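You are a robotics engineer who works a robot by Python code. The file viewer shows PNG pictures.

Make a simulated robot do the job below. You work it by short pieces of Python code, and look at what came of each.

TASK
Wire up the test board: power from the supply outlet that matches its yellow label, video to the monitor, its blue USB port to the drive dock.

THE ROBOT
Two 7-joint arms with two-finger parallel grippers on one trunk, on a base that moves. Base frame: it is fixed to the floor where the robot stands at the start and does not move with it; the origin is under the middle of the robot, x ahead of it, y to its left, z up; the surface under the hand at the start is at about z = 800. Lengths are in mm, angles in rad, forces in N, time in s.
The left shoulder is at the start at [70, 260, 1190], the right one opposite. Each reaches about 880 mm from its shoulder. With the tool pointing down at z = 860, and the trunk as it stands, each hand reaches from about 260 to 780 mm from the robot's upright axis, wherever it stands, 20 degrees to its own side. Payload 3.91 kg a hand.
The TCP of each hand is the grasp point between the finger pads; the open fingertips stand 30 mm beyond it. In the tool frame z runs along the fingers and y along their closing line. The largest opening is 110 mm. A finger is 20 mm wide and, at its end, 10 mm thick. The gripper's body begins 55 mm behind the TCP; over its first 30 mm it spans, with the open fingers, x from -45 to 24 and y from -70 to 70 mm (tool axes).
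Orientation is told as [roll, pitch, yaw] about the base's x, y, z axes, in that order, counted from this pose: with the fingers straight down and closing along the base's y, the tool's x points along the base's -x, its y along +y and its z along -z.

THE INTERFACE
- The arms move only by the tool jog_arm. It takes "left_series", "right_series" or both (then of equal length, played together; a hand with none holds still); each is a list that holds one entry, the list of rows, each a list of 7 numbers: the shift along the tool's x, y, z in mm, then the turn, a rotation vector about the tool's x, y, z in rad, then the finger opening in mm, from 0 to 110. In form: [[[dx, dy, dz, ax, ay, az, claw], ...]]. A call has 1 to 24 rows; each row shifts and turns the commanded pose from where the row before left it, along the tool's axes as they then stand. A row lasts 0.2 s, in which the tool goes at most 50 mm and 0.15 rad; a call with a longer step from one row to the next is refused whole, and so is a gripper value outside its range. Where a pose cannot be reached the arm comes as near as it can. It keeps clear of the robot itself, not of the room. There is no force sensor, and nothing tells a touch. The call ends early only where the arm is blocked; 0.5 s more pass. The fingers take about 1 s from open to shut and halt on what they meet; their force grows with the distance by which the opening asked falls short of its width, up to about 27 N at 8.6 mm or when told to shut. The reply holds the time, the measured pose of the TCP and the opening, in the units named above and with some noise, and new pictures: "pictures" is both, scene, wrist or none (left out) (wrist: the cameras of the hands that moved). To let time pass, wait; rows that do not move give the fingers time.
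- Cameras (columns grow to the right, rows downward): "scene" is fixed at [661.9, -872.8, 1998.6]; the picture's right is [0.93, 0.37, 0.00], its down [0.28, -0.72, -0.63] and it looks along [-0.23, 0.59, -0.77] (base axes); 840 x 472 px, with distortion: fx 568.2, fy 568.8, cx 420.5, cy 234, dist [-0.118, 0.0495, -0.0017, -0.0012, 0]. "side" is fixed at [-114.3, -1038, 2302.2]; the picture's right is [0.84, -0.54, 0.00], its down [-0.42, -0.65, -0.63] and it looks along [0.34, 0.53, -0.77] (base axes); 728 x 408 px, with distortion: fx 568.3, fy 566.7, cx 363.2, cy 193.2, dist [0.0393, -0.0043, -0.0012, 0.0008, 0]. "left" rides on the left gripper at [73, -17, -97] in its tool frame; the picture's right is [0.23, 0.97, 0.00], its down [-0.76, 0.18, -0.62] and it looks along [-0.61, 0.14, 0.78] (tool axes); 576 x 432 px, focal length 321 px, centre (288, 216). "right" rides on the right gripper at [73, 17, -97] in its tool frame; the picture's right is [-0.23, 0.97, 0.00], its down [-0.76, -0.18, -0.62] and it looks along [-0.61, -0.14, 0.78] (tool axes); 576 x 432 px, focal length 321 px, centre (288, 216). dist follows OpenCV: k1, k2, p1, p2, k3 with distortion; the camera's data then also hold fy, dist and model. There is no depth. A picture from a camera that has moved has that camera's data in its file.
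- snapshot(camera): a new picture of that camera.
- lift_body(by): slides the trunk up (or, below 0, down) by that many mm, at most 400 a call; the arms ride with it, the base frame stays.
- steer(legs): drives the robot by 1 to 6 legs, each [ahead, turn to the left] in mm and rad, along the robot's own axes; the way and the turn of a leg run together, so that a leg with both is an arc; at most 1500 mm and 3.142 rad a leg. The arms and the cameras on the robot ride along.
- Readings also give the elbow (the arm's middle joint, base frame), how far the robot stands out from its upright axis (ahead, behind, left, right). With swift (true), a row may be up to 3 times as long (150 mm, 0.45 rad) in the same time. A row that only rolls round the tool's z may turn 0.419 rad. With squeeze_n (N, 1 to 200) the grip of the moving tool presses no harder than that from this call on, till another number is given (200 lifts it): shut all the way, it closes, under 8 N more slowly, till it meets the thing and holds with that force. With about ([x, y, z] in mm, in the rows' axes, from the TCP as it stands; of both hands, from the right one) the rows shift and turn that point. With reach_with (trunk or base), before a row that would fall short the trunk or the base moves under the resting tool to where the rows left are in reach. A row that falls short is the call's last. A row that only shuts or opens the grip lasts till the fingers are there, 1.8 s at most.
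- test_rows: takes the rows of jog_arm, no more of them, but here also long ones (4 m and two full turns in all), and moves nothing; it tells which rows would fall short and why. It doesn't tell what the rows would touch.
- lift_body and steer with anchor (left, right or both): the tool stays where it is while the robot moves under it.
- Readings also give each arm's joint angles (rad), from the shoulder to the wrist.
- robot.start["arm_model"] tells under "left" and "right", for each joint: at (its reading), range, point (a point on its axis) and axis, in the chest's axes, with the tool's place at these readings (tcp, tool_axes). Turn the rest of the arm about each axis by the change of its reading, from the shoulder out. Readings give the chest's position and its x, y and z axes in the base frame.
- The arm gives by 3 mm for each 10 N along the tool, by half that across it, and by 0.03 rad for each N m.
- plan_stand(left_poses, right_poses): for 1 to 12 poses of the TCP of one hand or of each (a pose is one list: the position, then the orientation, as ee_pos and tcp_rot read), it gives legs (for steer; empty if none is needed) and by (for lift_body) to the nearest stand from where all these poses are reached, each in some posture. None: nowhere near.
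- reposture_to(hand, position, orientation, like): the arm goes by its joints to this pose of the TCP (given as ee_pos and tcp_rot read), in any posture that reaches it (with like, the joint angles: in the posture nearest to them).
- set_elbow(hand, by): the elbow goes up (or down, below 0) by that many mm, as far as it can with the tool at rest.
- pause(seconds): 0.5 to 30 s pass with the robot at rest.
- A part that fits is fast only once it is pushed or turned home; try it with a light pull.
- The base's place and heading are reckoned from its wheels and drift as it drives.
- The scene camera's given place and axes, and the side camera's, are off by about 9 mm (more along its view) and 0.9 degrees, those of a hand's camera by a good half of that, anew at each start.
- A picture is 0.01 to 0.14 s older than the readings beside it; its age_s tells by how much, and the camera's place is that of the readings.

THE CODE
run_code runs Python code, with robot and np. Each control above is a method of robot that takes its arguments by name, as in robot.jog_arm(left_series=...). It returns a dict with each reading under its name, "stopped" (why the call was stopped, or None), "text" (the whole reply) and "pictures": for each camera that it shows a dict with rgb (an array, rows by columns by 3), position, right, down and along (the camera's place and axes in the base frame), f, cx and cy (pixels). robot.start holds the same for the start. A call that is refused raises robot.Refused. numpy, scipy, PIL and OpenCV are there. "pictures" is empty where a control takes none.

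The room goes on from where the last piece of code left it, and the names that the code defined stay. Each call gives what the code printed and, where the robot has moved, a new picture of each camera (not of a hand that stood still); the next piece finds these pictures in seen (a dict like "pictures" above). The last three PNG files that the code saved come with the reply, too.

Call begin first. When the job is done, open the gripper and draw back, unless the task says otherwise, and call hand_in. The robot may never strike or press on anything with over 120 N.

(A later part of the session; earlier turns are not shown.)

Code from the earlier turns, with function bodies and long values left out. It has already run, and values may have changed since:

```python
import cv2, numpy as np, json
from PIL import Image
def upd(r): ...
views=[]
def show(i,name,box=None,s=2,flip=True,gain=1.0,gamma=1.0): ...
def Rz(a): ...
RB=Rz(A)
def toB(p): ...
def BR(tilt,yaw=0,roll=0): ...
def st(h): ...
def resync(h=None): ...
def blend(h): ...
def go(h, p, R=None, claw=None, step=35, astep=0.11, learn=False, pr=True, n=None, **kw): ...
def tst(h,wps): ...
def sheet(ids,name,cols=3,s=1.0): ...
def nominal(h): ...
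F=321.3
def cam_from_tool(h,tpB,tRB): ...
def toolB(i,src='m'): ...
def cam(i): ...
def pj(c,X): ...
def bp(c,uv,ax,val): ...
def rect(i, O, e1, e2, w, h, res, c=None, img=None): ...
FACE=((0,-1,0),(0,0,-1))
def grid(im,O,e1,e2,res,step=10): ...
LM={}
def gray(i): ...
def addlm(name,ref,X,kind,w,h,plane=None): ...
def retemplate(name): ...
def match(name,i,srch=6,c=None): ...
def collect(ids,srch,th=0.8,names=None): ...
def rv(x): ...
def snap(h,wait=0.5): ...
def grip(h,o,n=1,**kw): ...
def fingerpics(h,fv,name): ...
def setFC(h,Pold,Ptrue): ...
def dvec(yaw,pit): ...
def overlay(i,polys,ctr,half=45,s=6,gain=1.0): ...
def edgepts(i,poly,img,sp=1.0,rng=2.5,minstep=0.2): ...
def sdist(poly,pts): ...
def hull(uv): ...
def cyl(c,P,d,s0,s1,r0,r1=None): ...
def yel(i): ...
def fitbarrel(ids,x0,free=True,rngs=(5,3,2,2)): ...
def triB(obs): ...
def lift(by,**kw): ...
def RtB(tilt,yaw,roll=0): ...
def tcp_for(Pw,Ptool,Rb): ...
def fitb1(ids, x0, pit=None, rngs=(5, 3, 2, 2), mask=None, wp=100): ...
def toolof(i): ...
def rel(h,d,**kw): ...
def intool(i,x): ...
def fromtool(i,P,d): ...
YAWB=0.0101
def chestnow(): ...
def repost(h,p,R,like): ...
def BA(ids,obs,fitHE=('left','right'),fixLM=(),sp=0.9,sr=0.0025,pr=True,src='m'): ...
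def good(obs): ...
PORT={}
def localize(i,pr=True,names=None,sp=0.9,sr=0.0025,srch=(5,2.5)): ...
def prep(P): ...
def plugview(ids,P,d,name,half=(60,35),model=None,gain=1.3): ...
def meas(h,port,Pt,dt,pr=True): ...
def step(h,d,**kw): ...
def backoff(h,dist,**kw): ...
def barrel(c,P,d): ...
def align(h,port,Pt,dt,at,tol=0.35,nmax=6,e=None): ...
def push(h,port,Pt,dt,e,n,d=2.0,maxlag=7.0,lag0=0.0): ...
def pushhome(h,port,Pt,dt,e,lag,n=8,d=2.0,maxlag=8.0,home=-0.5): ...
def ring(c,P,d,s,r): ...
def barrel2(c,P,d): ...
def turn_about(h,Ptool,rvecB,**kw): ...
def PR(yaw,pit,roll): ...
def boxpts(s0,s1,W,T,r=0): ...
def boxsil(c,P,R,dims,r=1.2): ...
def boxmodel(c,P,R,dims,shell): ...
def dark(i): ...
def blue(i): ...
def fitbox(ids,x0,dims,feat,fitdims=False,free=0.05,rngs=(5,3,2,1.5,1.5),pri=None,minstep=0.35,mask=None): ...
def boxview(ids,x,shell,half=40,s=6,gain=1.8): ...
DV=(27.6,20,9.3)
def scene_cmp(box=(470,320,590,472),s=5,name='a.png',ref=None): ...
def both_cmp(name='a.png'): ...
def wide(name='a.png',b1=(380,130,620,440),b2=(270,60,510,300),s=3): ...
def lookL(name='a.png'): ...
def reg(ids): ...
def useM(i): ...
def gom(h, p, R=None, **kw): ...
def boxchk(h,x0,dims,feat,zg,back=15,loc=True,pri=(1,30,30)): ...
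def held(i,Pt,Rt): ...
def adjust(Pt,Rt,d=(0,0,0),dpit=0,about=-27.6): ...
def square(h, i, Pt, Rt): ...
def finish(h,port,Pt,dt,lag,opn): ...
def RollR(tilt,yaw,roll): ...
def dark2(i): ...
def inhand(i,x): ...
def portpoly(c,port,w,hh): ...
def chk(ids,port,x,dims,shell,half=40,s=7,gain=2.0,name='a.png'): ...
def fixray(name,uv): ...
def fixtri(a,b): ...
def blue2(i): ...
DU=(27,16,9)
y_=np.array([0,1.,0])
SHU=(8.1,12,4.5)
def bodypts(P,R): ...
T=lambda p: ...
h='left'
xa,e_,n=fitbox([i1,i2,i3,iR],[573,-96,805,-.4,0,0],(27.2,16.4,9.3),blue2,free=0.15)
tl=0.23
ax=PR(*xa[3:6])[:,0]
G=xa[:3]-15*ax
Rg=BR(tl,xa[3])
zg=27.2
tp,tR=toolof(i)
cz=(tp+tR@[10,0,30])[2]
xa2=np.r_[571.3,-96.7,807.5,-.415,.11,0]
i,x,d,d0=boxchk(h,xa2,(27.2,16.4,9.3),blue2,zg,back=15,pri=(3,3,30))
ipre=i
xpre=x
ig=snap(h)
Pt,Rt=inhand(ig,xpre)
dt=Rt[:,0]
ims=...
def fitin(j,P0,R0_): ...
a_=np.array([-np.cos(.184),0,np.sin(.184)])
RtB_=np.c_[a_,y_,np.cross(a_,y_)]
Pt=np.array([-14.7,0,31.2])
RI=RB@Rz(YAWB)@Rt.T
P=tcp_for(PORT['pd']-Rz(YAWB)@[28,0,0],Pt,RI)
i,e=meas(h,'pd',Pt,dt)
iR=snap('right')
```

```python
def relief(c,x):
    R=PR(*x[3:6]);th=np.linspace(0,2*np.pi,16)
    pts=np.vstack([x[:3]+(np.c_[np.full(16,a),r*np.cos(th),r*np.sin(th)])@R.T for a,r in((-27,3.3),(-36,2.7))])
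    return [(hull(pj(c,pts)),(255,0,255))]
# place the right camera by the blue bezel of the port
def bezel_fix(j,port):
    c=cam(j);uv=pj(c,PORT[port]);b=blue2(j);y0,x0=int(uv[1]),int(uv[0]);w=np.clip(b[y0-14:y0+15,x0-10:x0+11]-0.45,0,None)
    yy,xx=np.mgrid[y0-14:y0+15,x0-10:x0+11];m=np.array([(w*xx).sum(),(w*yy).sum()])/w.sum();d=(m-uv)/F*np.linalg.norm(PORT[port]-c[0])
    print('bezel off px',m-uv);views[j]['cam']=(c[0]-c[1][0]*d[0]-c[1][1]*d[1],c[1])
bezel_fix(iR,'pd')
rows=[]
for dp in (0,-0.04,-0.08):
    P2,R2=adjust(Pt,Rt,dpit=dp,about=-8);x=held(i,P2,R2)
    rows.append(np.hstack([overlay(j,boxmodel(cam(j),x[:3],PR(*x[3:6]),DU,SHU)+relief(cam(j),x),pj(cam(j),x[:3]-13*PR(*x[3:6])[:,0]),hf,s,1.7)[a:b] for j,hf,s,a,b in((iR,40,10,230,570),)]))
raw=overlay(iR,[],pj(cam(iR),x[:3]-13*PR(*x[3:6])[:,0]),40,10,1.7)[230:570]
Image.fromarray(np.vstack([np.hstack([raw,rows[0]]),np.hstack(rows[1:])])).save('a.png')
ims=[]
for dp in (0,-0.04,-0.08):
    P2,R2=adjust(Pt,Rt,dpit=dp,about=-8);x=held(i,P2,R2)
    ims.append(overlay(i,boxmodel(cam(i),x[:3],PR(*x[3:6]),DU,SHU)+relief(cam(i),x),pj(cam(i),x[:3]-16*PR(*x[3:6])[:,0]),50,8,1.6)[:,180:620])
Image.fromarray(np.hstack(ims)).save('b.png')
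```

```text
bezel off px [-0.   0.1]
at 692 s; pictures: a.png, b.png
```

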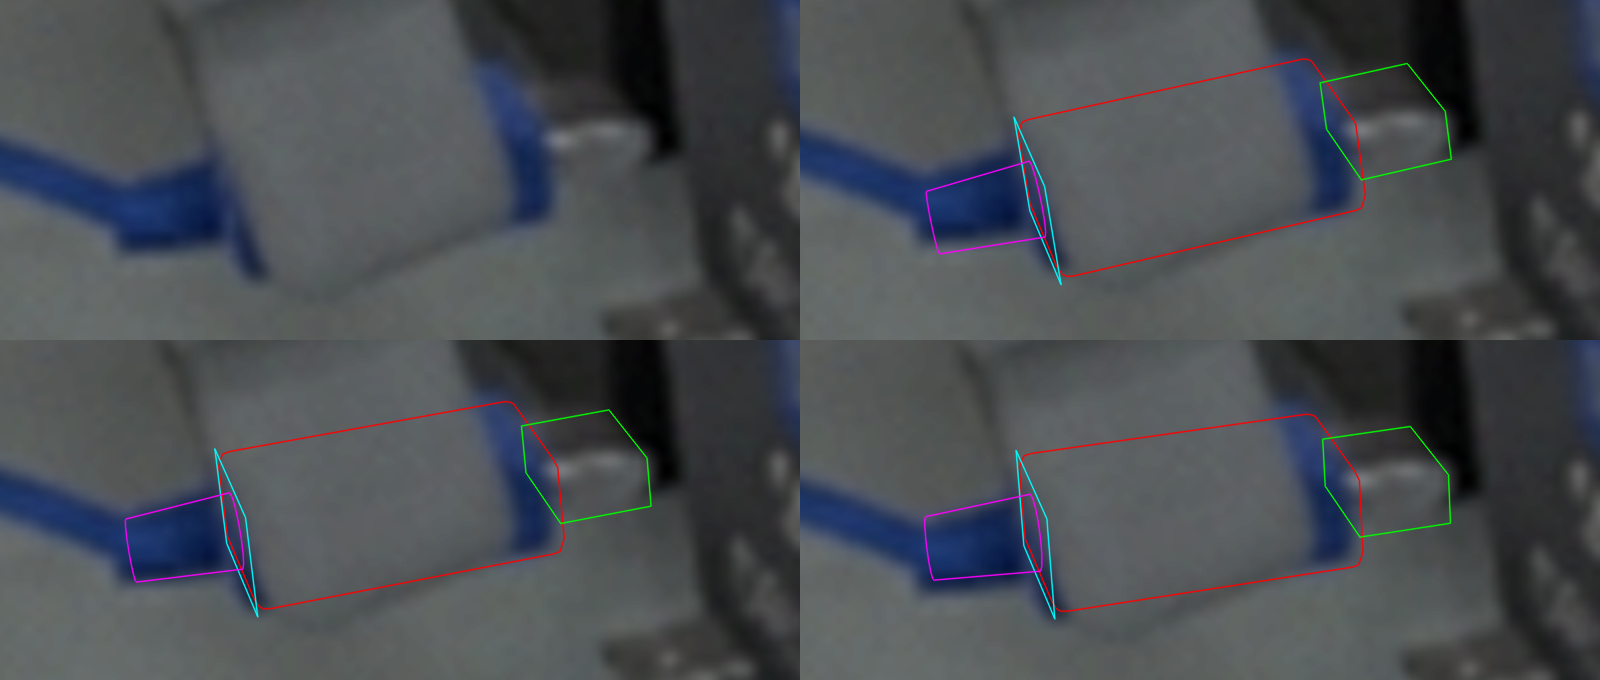

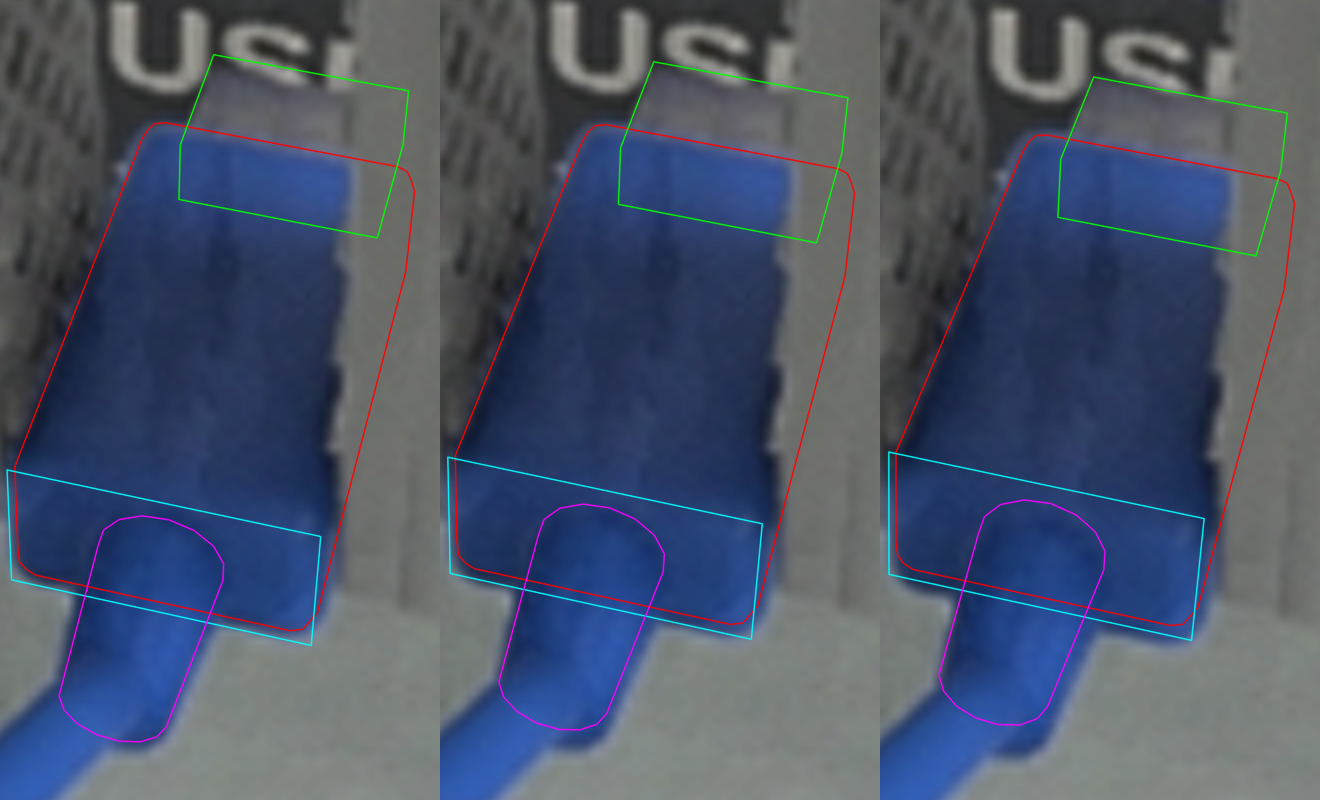

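```python
Pt,Rt=adjust(Pt,Rt,d=(-0.6,0,0),dpit=-0.03,about=-8);dt=Rt[:,0];print(Pt)
square(h,i,Pt,Rt)
e=align(h,'pd',Pt,dt,-16,tol=.8)
e=align(h,'pd',Pt,dt,-11,e=e,tol=.35,nmax=4)
i=snap(h);localize(i);iR=snap('right');bezel_fix(iR,'pd')
chk([i,iR],'pd',held(i,Pt,Rt),DU,SHU,half=30,s=9,gain=1.8)
```

```text
[-14.1   0.   31.3]
  turn mrad [  3.1 -33.4   3.5]
  shoulder-port [-28.07  -1.31   0.16] yaw 0.004 pit 0.000 nLM 4 meas-cmd [-0.22 -1.06 -0.15]
  shoulder-port [-16.57  -0.6   -0.25] yaw 0.003 pit 0.000 nLM 2 meas-cmd [-1.59 -1.25 -0.39]
  shoulder-port [-9.36  0.45  0.52] yaw 0.003 pit 0.000 nLM 2 meas-cmd [ 0.19 -0.31  0.66]
  shoulder-port [-10.27   1.33   0.17] yaw 0.003 pit -0.000 nLM 3 meas-cmd [0.75 0.71 1.02]
  shoulder-port [-10.74   0.06  -0.26] yaw 0.004 pit -0.000 nLM 2 meas-cmd [ 1.51 -0.53  0.24]
 loc 300 left ['tM2', 'tMR'] maxerr 0.04 d [ 0.5 -0.1  0.2] [ 0.2 -0.3 -0.7]
bezel off px [ 3.3 -4.6]
at 699 s; pictures: scene, left, side, a.png
```

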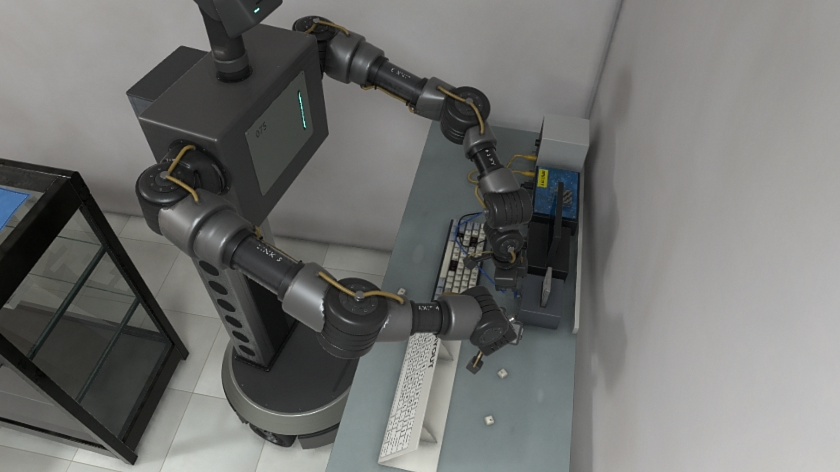

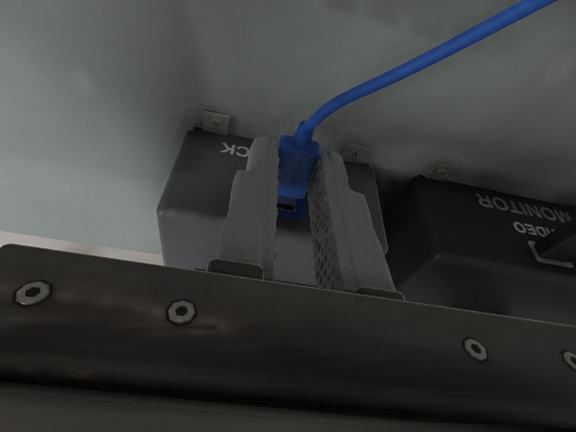

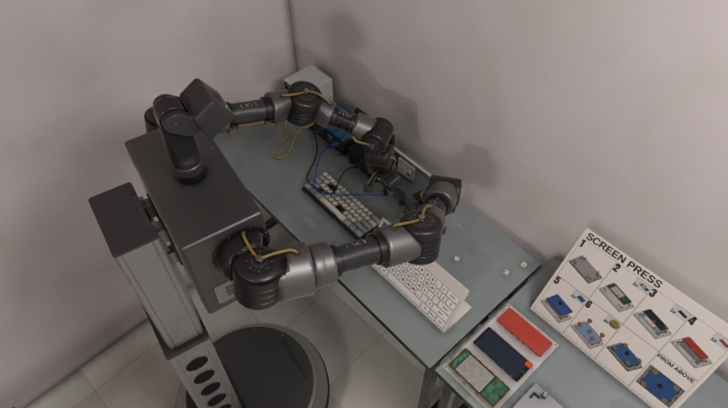

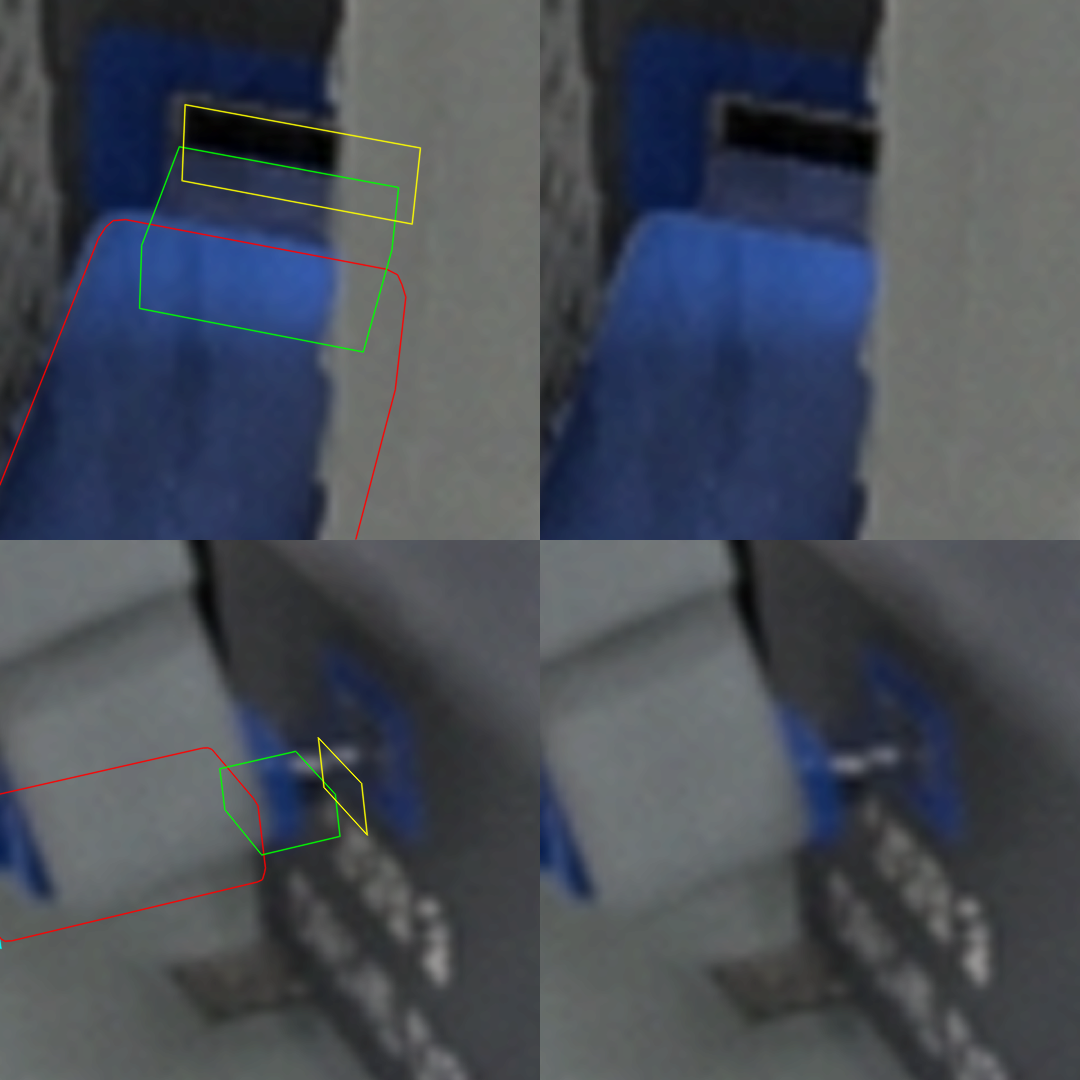

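```python
for k in range(2):
    step(h,[1.5,-0.6*e[1],-0.6*e[2]],step=2);i,e=meas(h,'pd',Pt,dt,False)
i,e,lag=push(h,'pd',Pt,dt,e,2,maxlag=3.5)
iR=snap('right')
chk([i,iR],'pd',held(i,Pt,Rt),DU,SHU,half=30,s=9,gain=1.8)
```

```text
shoulder-port [-9.9  -0.03  0.51] yaw 0.005 pit -0.000 nLM 2 meas-cmd [ 1.   -1.26  0.39]
  shoulder-port [-8.74  0.55  0.32] yaw 0.004 pit -0.000 nLM 2 meas-cmd [0.14 0.75 1.4 ]
  shoulder-port [-7.91 -0.2   0.73] yaw 0.005 pit -0.003 nLM 2 meas-cmd [-0.54 -1.08  1.2 ]
    lag 1.2
  shoulder-port [-6.16 -0.12  0.23] yaw 0.006 pit -0.004 nLM 2 meas-cmd [-0.6  -0.99  0.9 ]
    lag 1.4
at 703 s; pictures: scene, left, side, a.png
```

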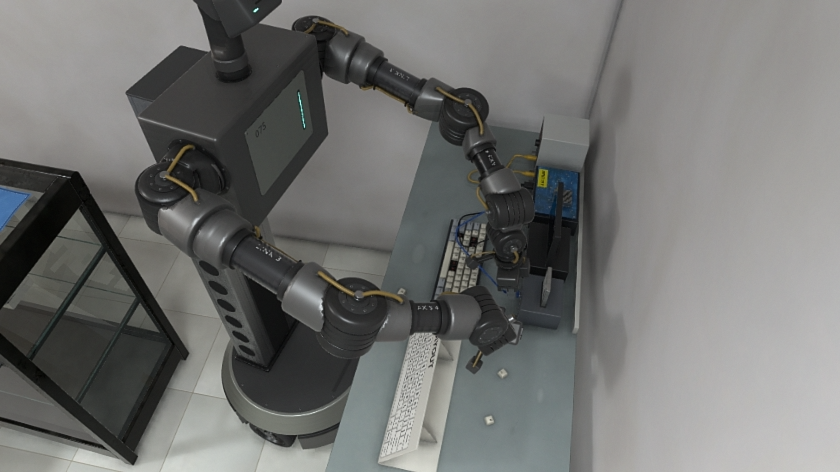

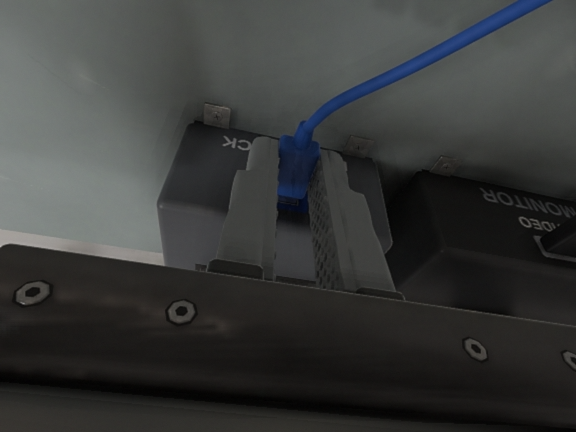

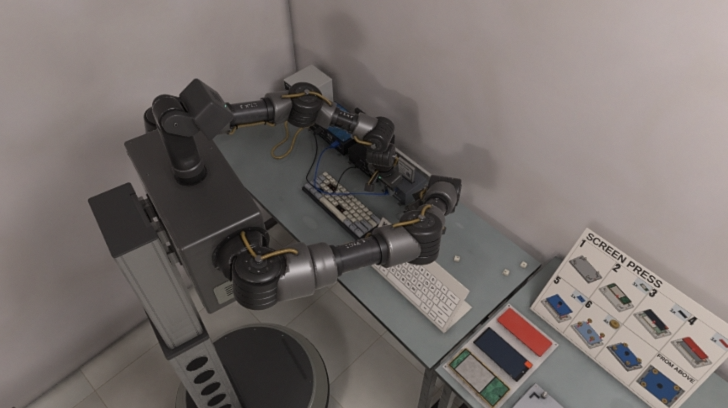

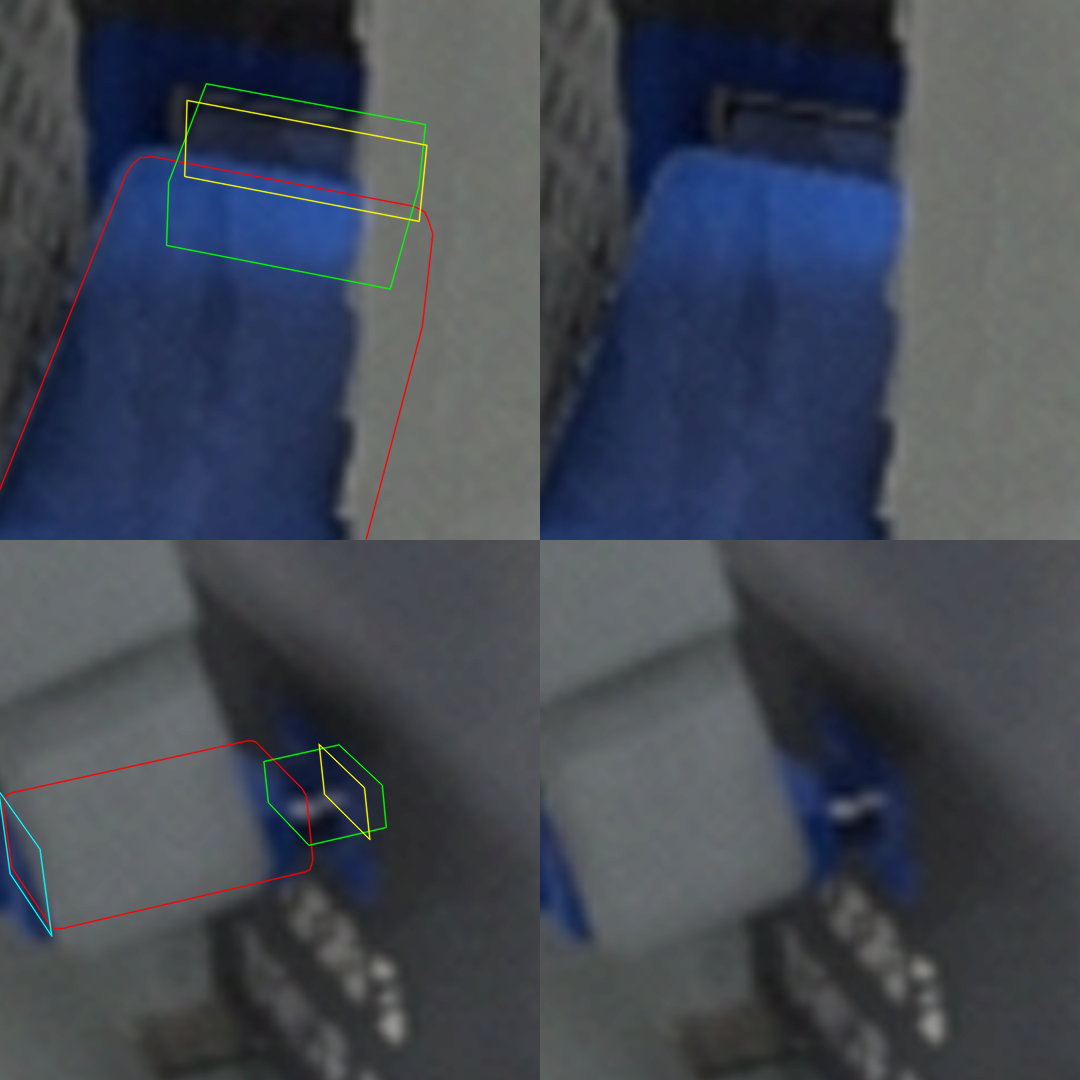

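```python
i,e,lag=pushhome(h,'pd',Pt,dt,e,lag,maxlag=8.5,home=-1.5)
iR=snap('right')
chk([i,iR],'pd',held(i,Pt,Rt),DU,SHU,half=36,s=7,gain=1.8)
```

```text
shoulder-port [-5.65 -0.27  0.48] yaw 0.004 pit -0.008 nLM 2 meas-cmd [-2.91 -1.03  0.6 ]
    lag 2.9
  shoulder-port [-5.12 -0.56  0.79] yaw 0.006 pit -0.010 nLM 2 meas-cmd [-3.09 -1.62  1.8 ]
    lag 4.4
  shoulder-port [-2.33 -0.28  0.43] yaw 0.004 pit -0.004 nLM 3 meas-cmd [-4.78 -0.35  0.7 ]
    lag 3.6
  shoulder-port [-0.99 -0.23  0.43] yaw 0.003 pit -0.007 nLM 3 meas-cmd [-4.15  0.24  1.1 ]
    lag 4.2
  shoulder-port [-0.64 -0.23  0.48] yaw 0.002 pit -0.010 nLM 3 meas-cmd [-6.   -0.08  1.7 ]
    lag 5.9
  shoulder-port [-0.61 -0.23  0.49] yaw 0.001 pit -0.015 nLM 3 meas-cmd [-7.88  0.02  1.9 ]
    lag 7.9
at 710 s; pictures: scene, left, side, a.png
```

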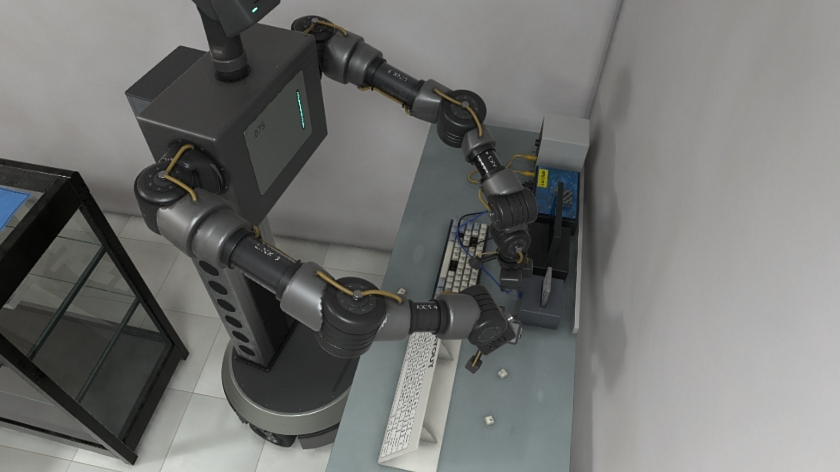

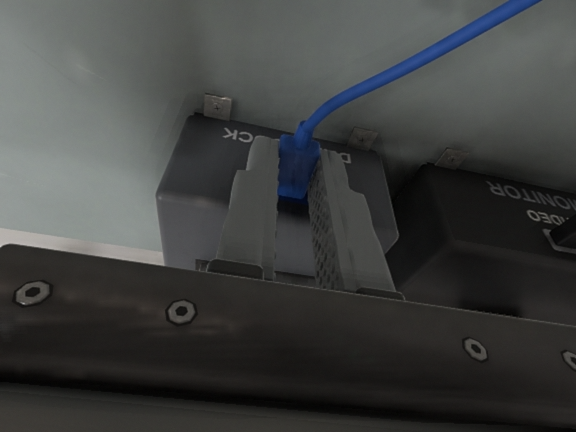

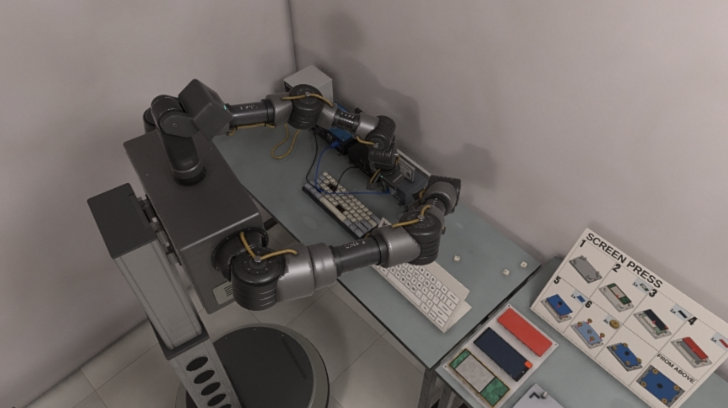

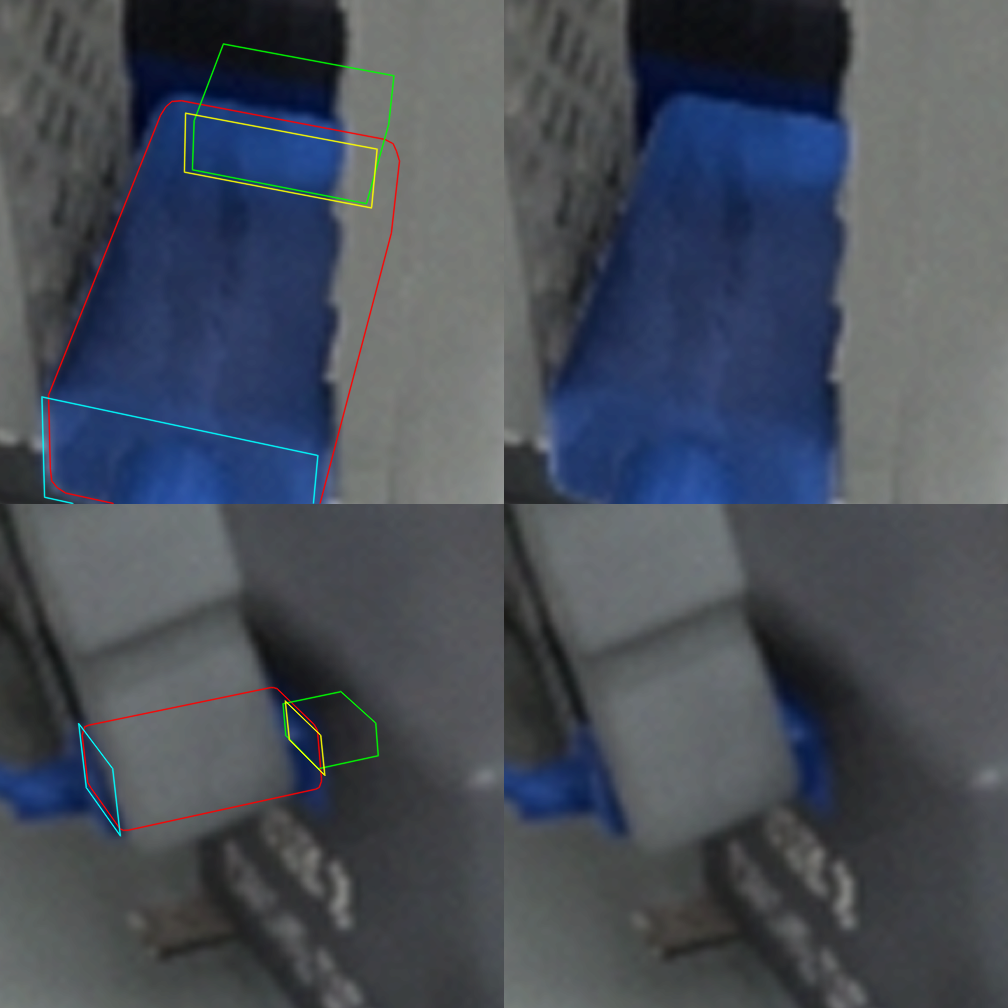

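```python
ok=finish(h,'pd',Pt,dt,lag,26);print(ok)
iL=snap('left');localize(iL);iR=snap('right')
chk([iL,iR],'pd',np.r_[PORT['pd'],YAWB,0,0],DU,SHU,half=50,s=5,gain=1.6)
```

```text
shoulder-port [-0.64 -0.27  0.34] yaw 0.005 pit 0.005 nLM 3 meas-cmd [-0.22 -0.04  1.3 ]
  shoulder-port [-0.64 -0.25  0.38] yaw 0.005 pit 0.006 nLM 3 meas-cmd [ 1.46 -0.14  1.3 ]
  shoulder-port [-0.58 -0.3   0.27] yaw 0.005 pit 0.004 nLM 3 meas-cmd [-0.72 -0.04  1.4 ]
left opening 25.7
left cmd [ 583.9 -159.9  905.7] res [-0.4 -0.1 -0.5] mrad [ 1.7 -0.1  4.9] open 25.7 elb [ 421.1   39.1 1225.6] q [1.42, 0.06, -1.77, 1.01, -1.23, -0.22, 2.69] cz 1291.0
True
 loc 317 left ['tM2', 'tMR', 'tCK'] maxerr 0.05 d [ 1.4 -0.1  0. ] [ 1. -1. -3.]
at 717 s; pictures: scene, left, side, a.png
```

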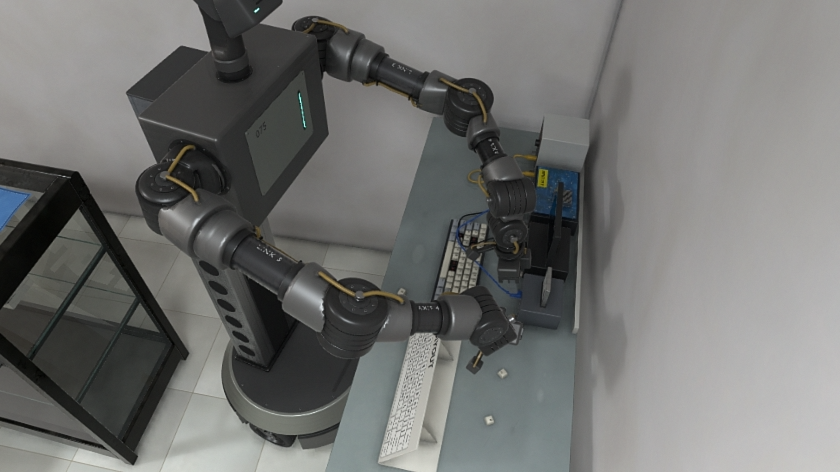

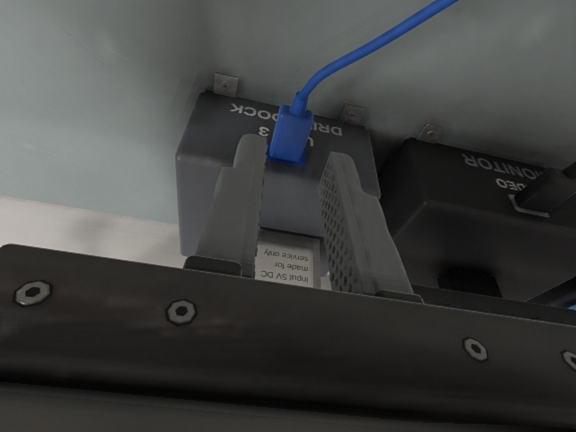

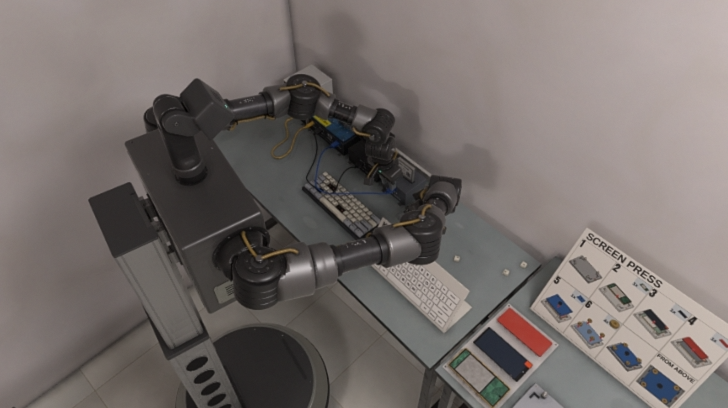

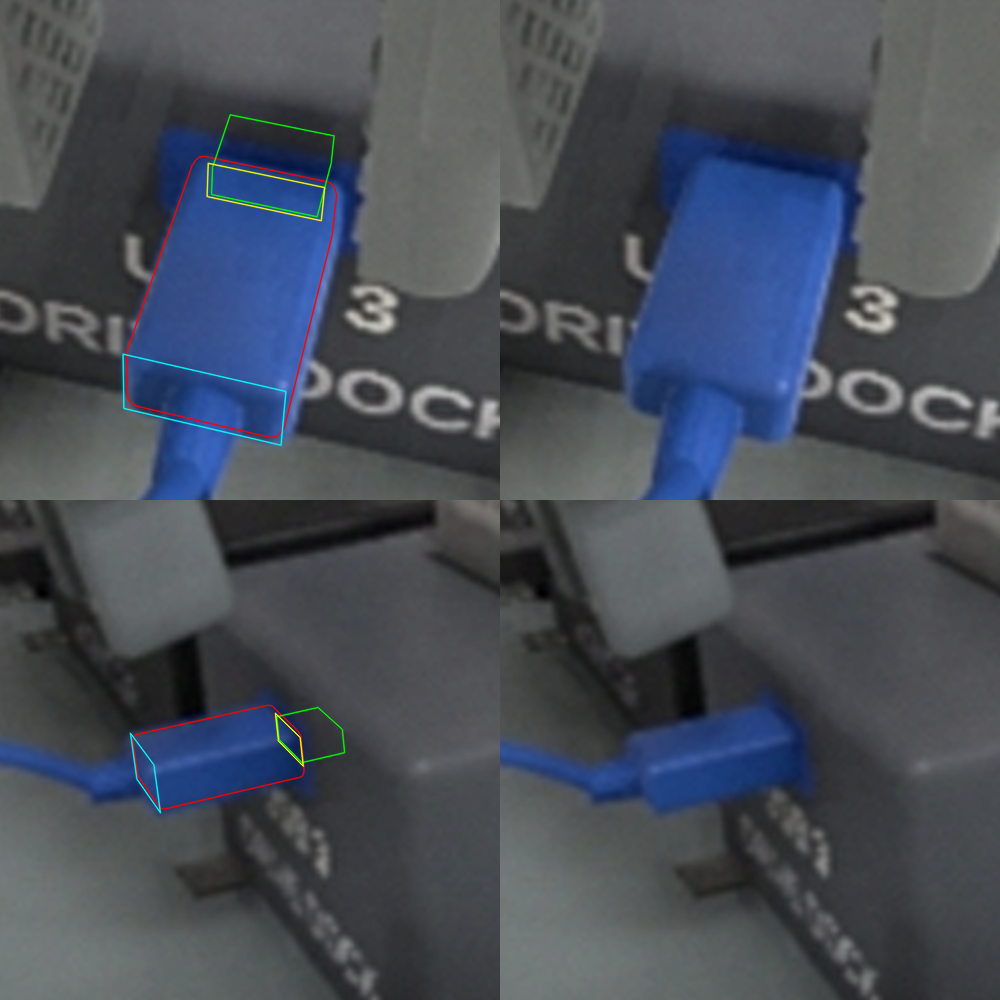

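```python
rel('left',[-50,10,100],claw=100)
rel('right',[0,-10,150]);gom('right',(470,-400,1100),BR(.5,1.2),claw=100)
gom('left',(500,-110,1010),BR(.3,-.5))
r=upd(robot.steer(legs=[[0,0.28]]));print(r['stopped']);resync();st('left');st('right')
iL=snap('left');localize(iL,srch=(12,5,2.5),sp=8,sr=.02);reg([iL])
ids=[]
for p,R in[((545,40,915),BR(.25,-.3)),((545,190,915),BR(.25,-.1)),((530,300,915),BR(.25,0))]:
    if tst('left',[(p,R)]): gom('left',p,R,step=25);j=snap('left');localize(j,srch=(6,2.5));ids.append(j)
sheet(ids,'a.png',cols=2,s=1.4)
```

```text
left cmd [ 533.9 -149.9 1005.7] res [2.8 1.1 1.2] mrad [-4.2  1.9  2.6] open 99.4 elb [ 427.5   75.7 1294.4] q [1.58, 0.17, -1.68, 1.44, -1.44, -0.19, 3.01] cz 1291.4
right cmd [ 557.8 -316.1 1070. ] res [ 0.1  0.8 -0.9] mrad [-4.3 -3.7 -1.4] open 89.7 elb [ 310.5 -554.1 1308.2] q [1.63, 0.32, -1.7, 1.15, -1.02, 0.52, 0.89] cz 1291.5
right cmd [ 466.3 -404.7 1100. ] res [ 0.9 -0.2  1. ] mrad [-3.4 -0.5 -1.5] open 99.8 elb [ 232.2 -674.1 1318.3] q [1.66, 0.69, -1.54, 1.74, -1.15, 0.21, 1.34] cz 1290.6
left cmd [ 500.7 -115.2 1010. ] res [-0.4  0.2 -0.1] mrad [-3.6 -2.5 -2.1] open 99.4 elb [ 426.7  152.7 1313.9] q [1.67, 0.37, -1.78, 1.83, -1.24, -0.22, 2.66] cz 1281.0
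None
left B [ 473.6   38.7 1010. ] rpy [-0.001, -0.299, -0.236] open 99.4 elbowB [ 329.4  276.6 1311.1] q [1.67, 0.37, -1.78, 1.82, -1.24, -0.22, 2.66] chestz 1280.6 t 725.2
right B [ 518.6 -248.8 1099.9] rpy [0.001, -0.497, 1.468] open 99.8 elbowB [ 369.  -567.5 1309.9] q [1.67, 0.69, -1.54, 1.74, -1.17, 0.23, 1.34] chestz 1280.6 t 725.2
 loc 319 left ['pu2', 'lL', 'lR', 'tMR', 'tMO'] maxerr 0.05 d [ 1.8 -1.4  0.4] [-1.1 -1.2 -7.6]
WOFF yaw 0.0079 shift at hand [-1.4  3.4  0. ] [7.9]
test: every row is in reach
left cmd [546.3  36.  915. ] res [1.4 2.5 0.4] mrad [-2.5  1.8  4.2] open 99.4 elb [ 344.1  229.4 1244.4] q [1.5, 0.24, -1.85, 1.31, -1.06, -0.14, 2.23] cz 1280.2
 loc 320 left ['pu2', 'tU2', 'tBO', 'tM1', 'tMR', 'tMO'] maxerr 0.09 d [ 0.1 -0.7 -0.3] [0.6 0.3 0.8]
test: every row is in reach
left cmd [547.5 186.  915. ] res [ 0.9 -3.2  0.7] mrad [-3.  -0.7 -3.8] open 99.4 elb [ 305.9  320.  1252.5] q [1.51, 0.5, -1.88, 1.34, -1.02, -0.12, 2.19] cz 1282.3
 loc 321 left ['pu2', 'tU2', 'tBO', 'lR', 'c3', 'c4', 'c5', 'tM1', 'tMO'] maxerr 0.20 d [ 0.4  0.2 -0.3] [-0.8 -0.1  0. ]
test: every row is in reach
left cmd [533.4 296.1 915. ] res [ 1.9 -0.5 -1.4] mrad [-2.9  1.  -1.8] open 99.4 elb [ 265.6  379.3 1252.4] q [1.53, 0.68, -1.91, 1.3, -0.99, -0.06, 2.08] cz 1277.8
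 loc 322 left ['lL', 'c3'] maxerr 0.16 d [-0.1 -0.   0.1] [-0.5 -0.4  0. ]
at 732 s; pictures: scene, right, left, side, a.png
```

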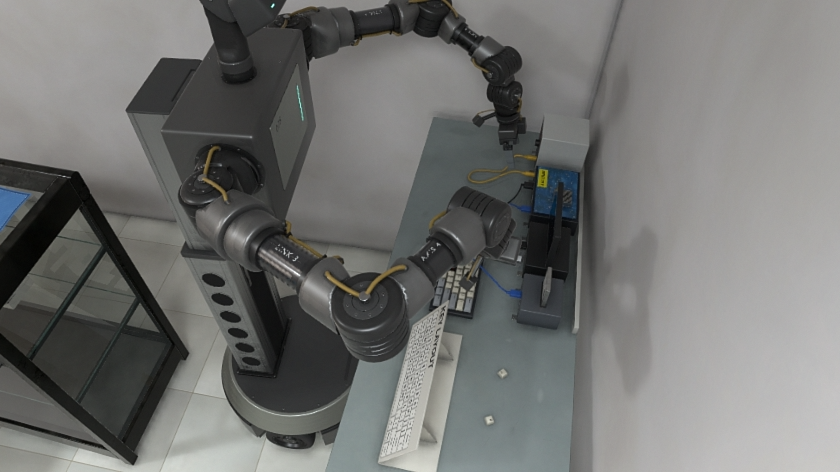

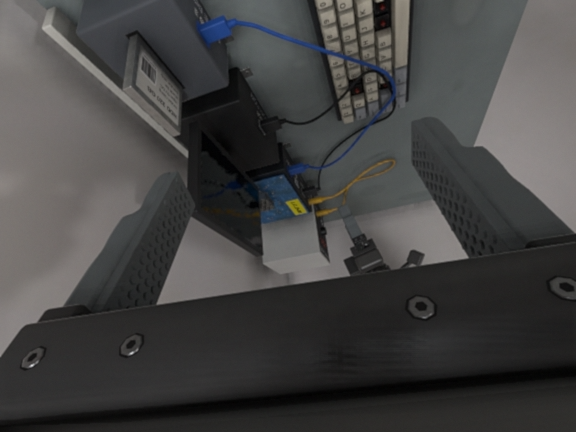

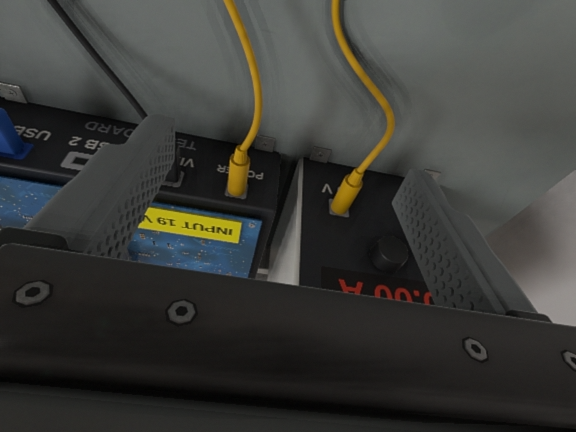

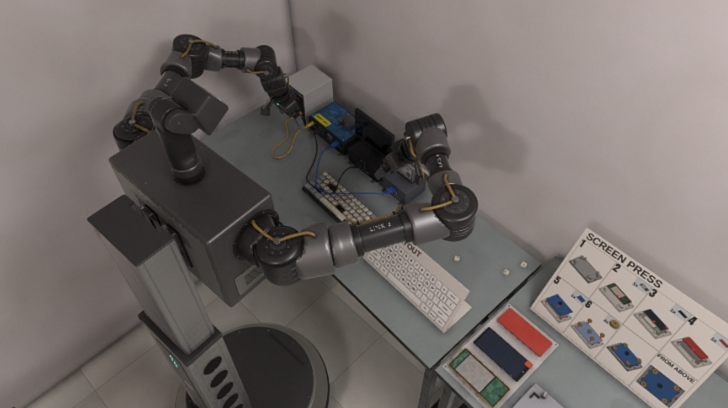

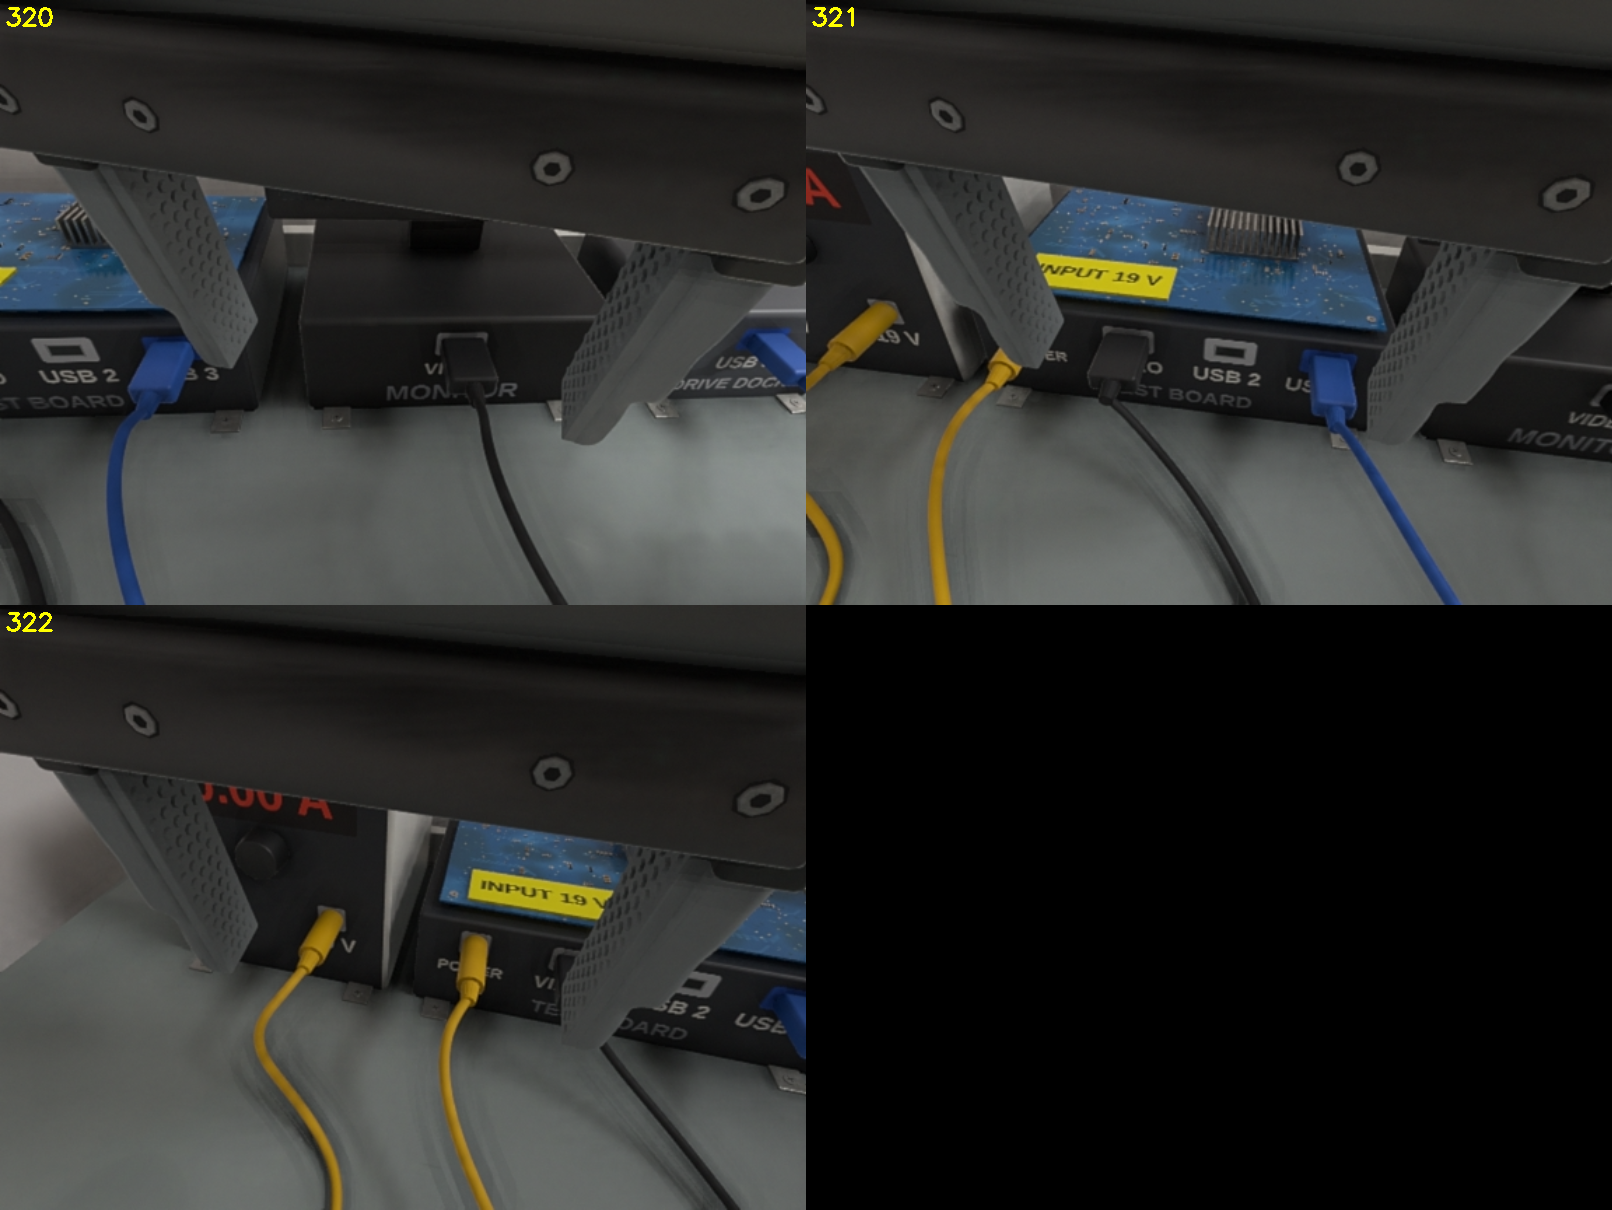

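```python
def cyl(c,port,L=24,r=5):
    th=np.linspace(0,2*np.pi,24);R=Rz(YAWB)
    return [(pj(c,PORT[port]+(np.c_[np.zeros(24),r*np.cos(th),r*np.sin(th)])@R.T),(255,0,0))]
t=[]
for j,port,D in[(321,'pv',DV),(321,'pu3',DU),(320,'pm',DV),(320,'pd',DU)]:
    t.append(overlay(j,[(boxsil(cam(j),PORT[port],PR(YAWB,0,0),D),(255,0,0))],pj(cam(j),PORT[port]-[12,0,0]),40,5,1.9))
t.append(overlay(321,[],pj(cam(321),PORT['p19']-[12,0,0]),40,5,1.6));t.append(overlay(322,[],pj(cam(322),PORT['pw']-[12,0,0]),40,5,1.6))
Image.fromarray(np.vstack([np.hstack(t[:3]),np.hstack(t[3:])])).save('a.png')
gom('left',(480,200,1040),BR(.3,-.3))
r=upd(robot.steer(legs=[[-130,0]]));print(r['stopped']);resync();st('left');st('right')
upd(robot.pause(seconds=5))
s1=robot.snapshot(camera='scene')['pictures']['scene']['rgb'];s2=robot.snapshot(camera='side')['pictures']['side']['rgb']
r1=robot.start['pictures']['scene']['rgb'];r2=robot.start['pictures']['side']['rgb']
z=lambda im,b,s:cv2.resize(np.ascontiguousarray(im[b[1]:b[3],b[0]:b[2]]),None,fx=s,fy=s,interpolation=cv2.INTER_CUBIC)
Image.fromarray(np.hstack([z(r1,(340,110,600,472),3),z(s1,(340,110,600,472),3)])).save('b.png')
Image.fromarray(np.hstack([z(r2,(260,60,560,360),2.7),z(s2,(260,60,560,360),2.7)])).save('c.png')
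```

```text
left cmd [ 482.6  196.5 1040. ] res [-2.1  1.5 -0.1] mrad [-2.4  1.8  4. ] open 99.4 elb [ 248.7  392.3 1330.5] q [1.77, 0.73, -1.84, 1.81, -1.17, -0.07, 2.23] cz 1277.7
None
left B [ 357.   184.9 1039.9] rpy [0.0, -0.304, -0.302] open 99.4 elbowB [ 122.4  379.5 1333.8] q [1.77, 0.73, -1.84, 1.81, -1.17, -0.07, 2.23] chestz 1277.4 t 735.2
right B [ 395.2 -261.4 1102.2] rpy [-0.002, -0.497, 1.473] open 99.8 elbowB [ 245.7 -581.7 1314.4] q [1.69, 0.69, -1.55, 1.74, -1.16, 0.24, 1.35] chestz 1277.4 t 735.2
at 740 s; pictures: scene, right, left, side, a.png, b.png, c.png
```

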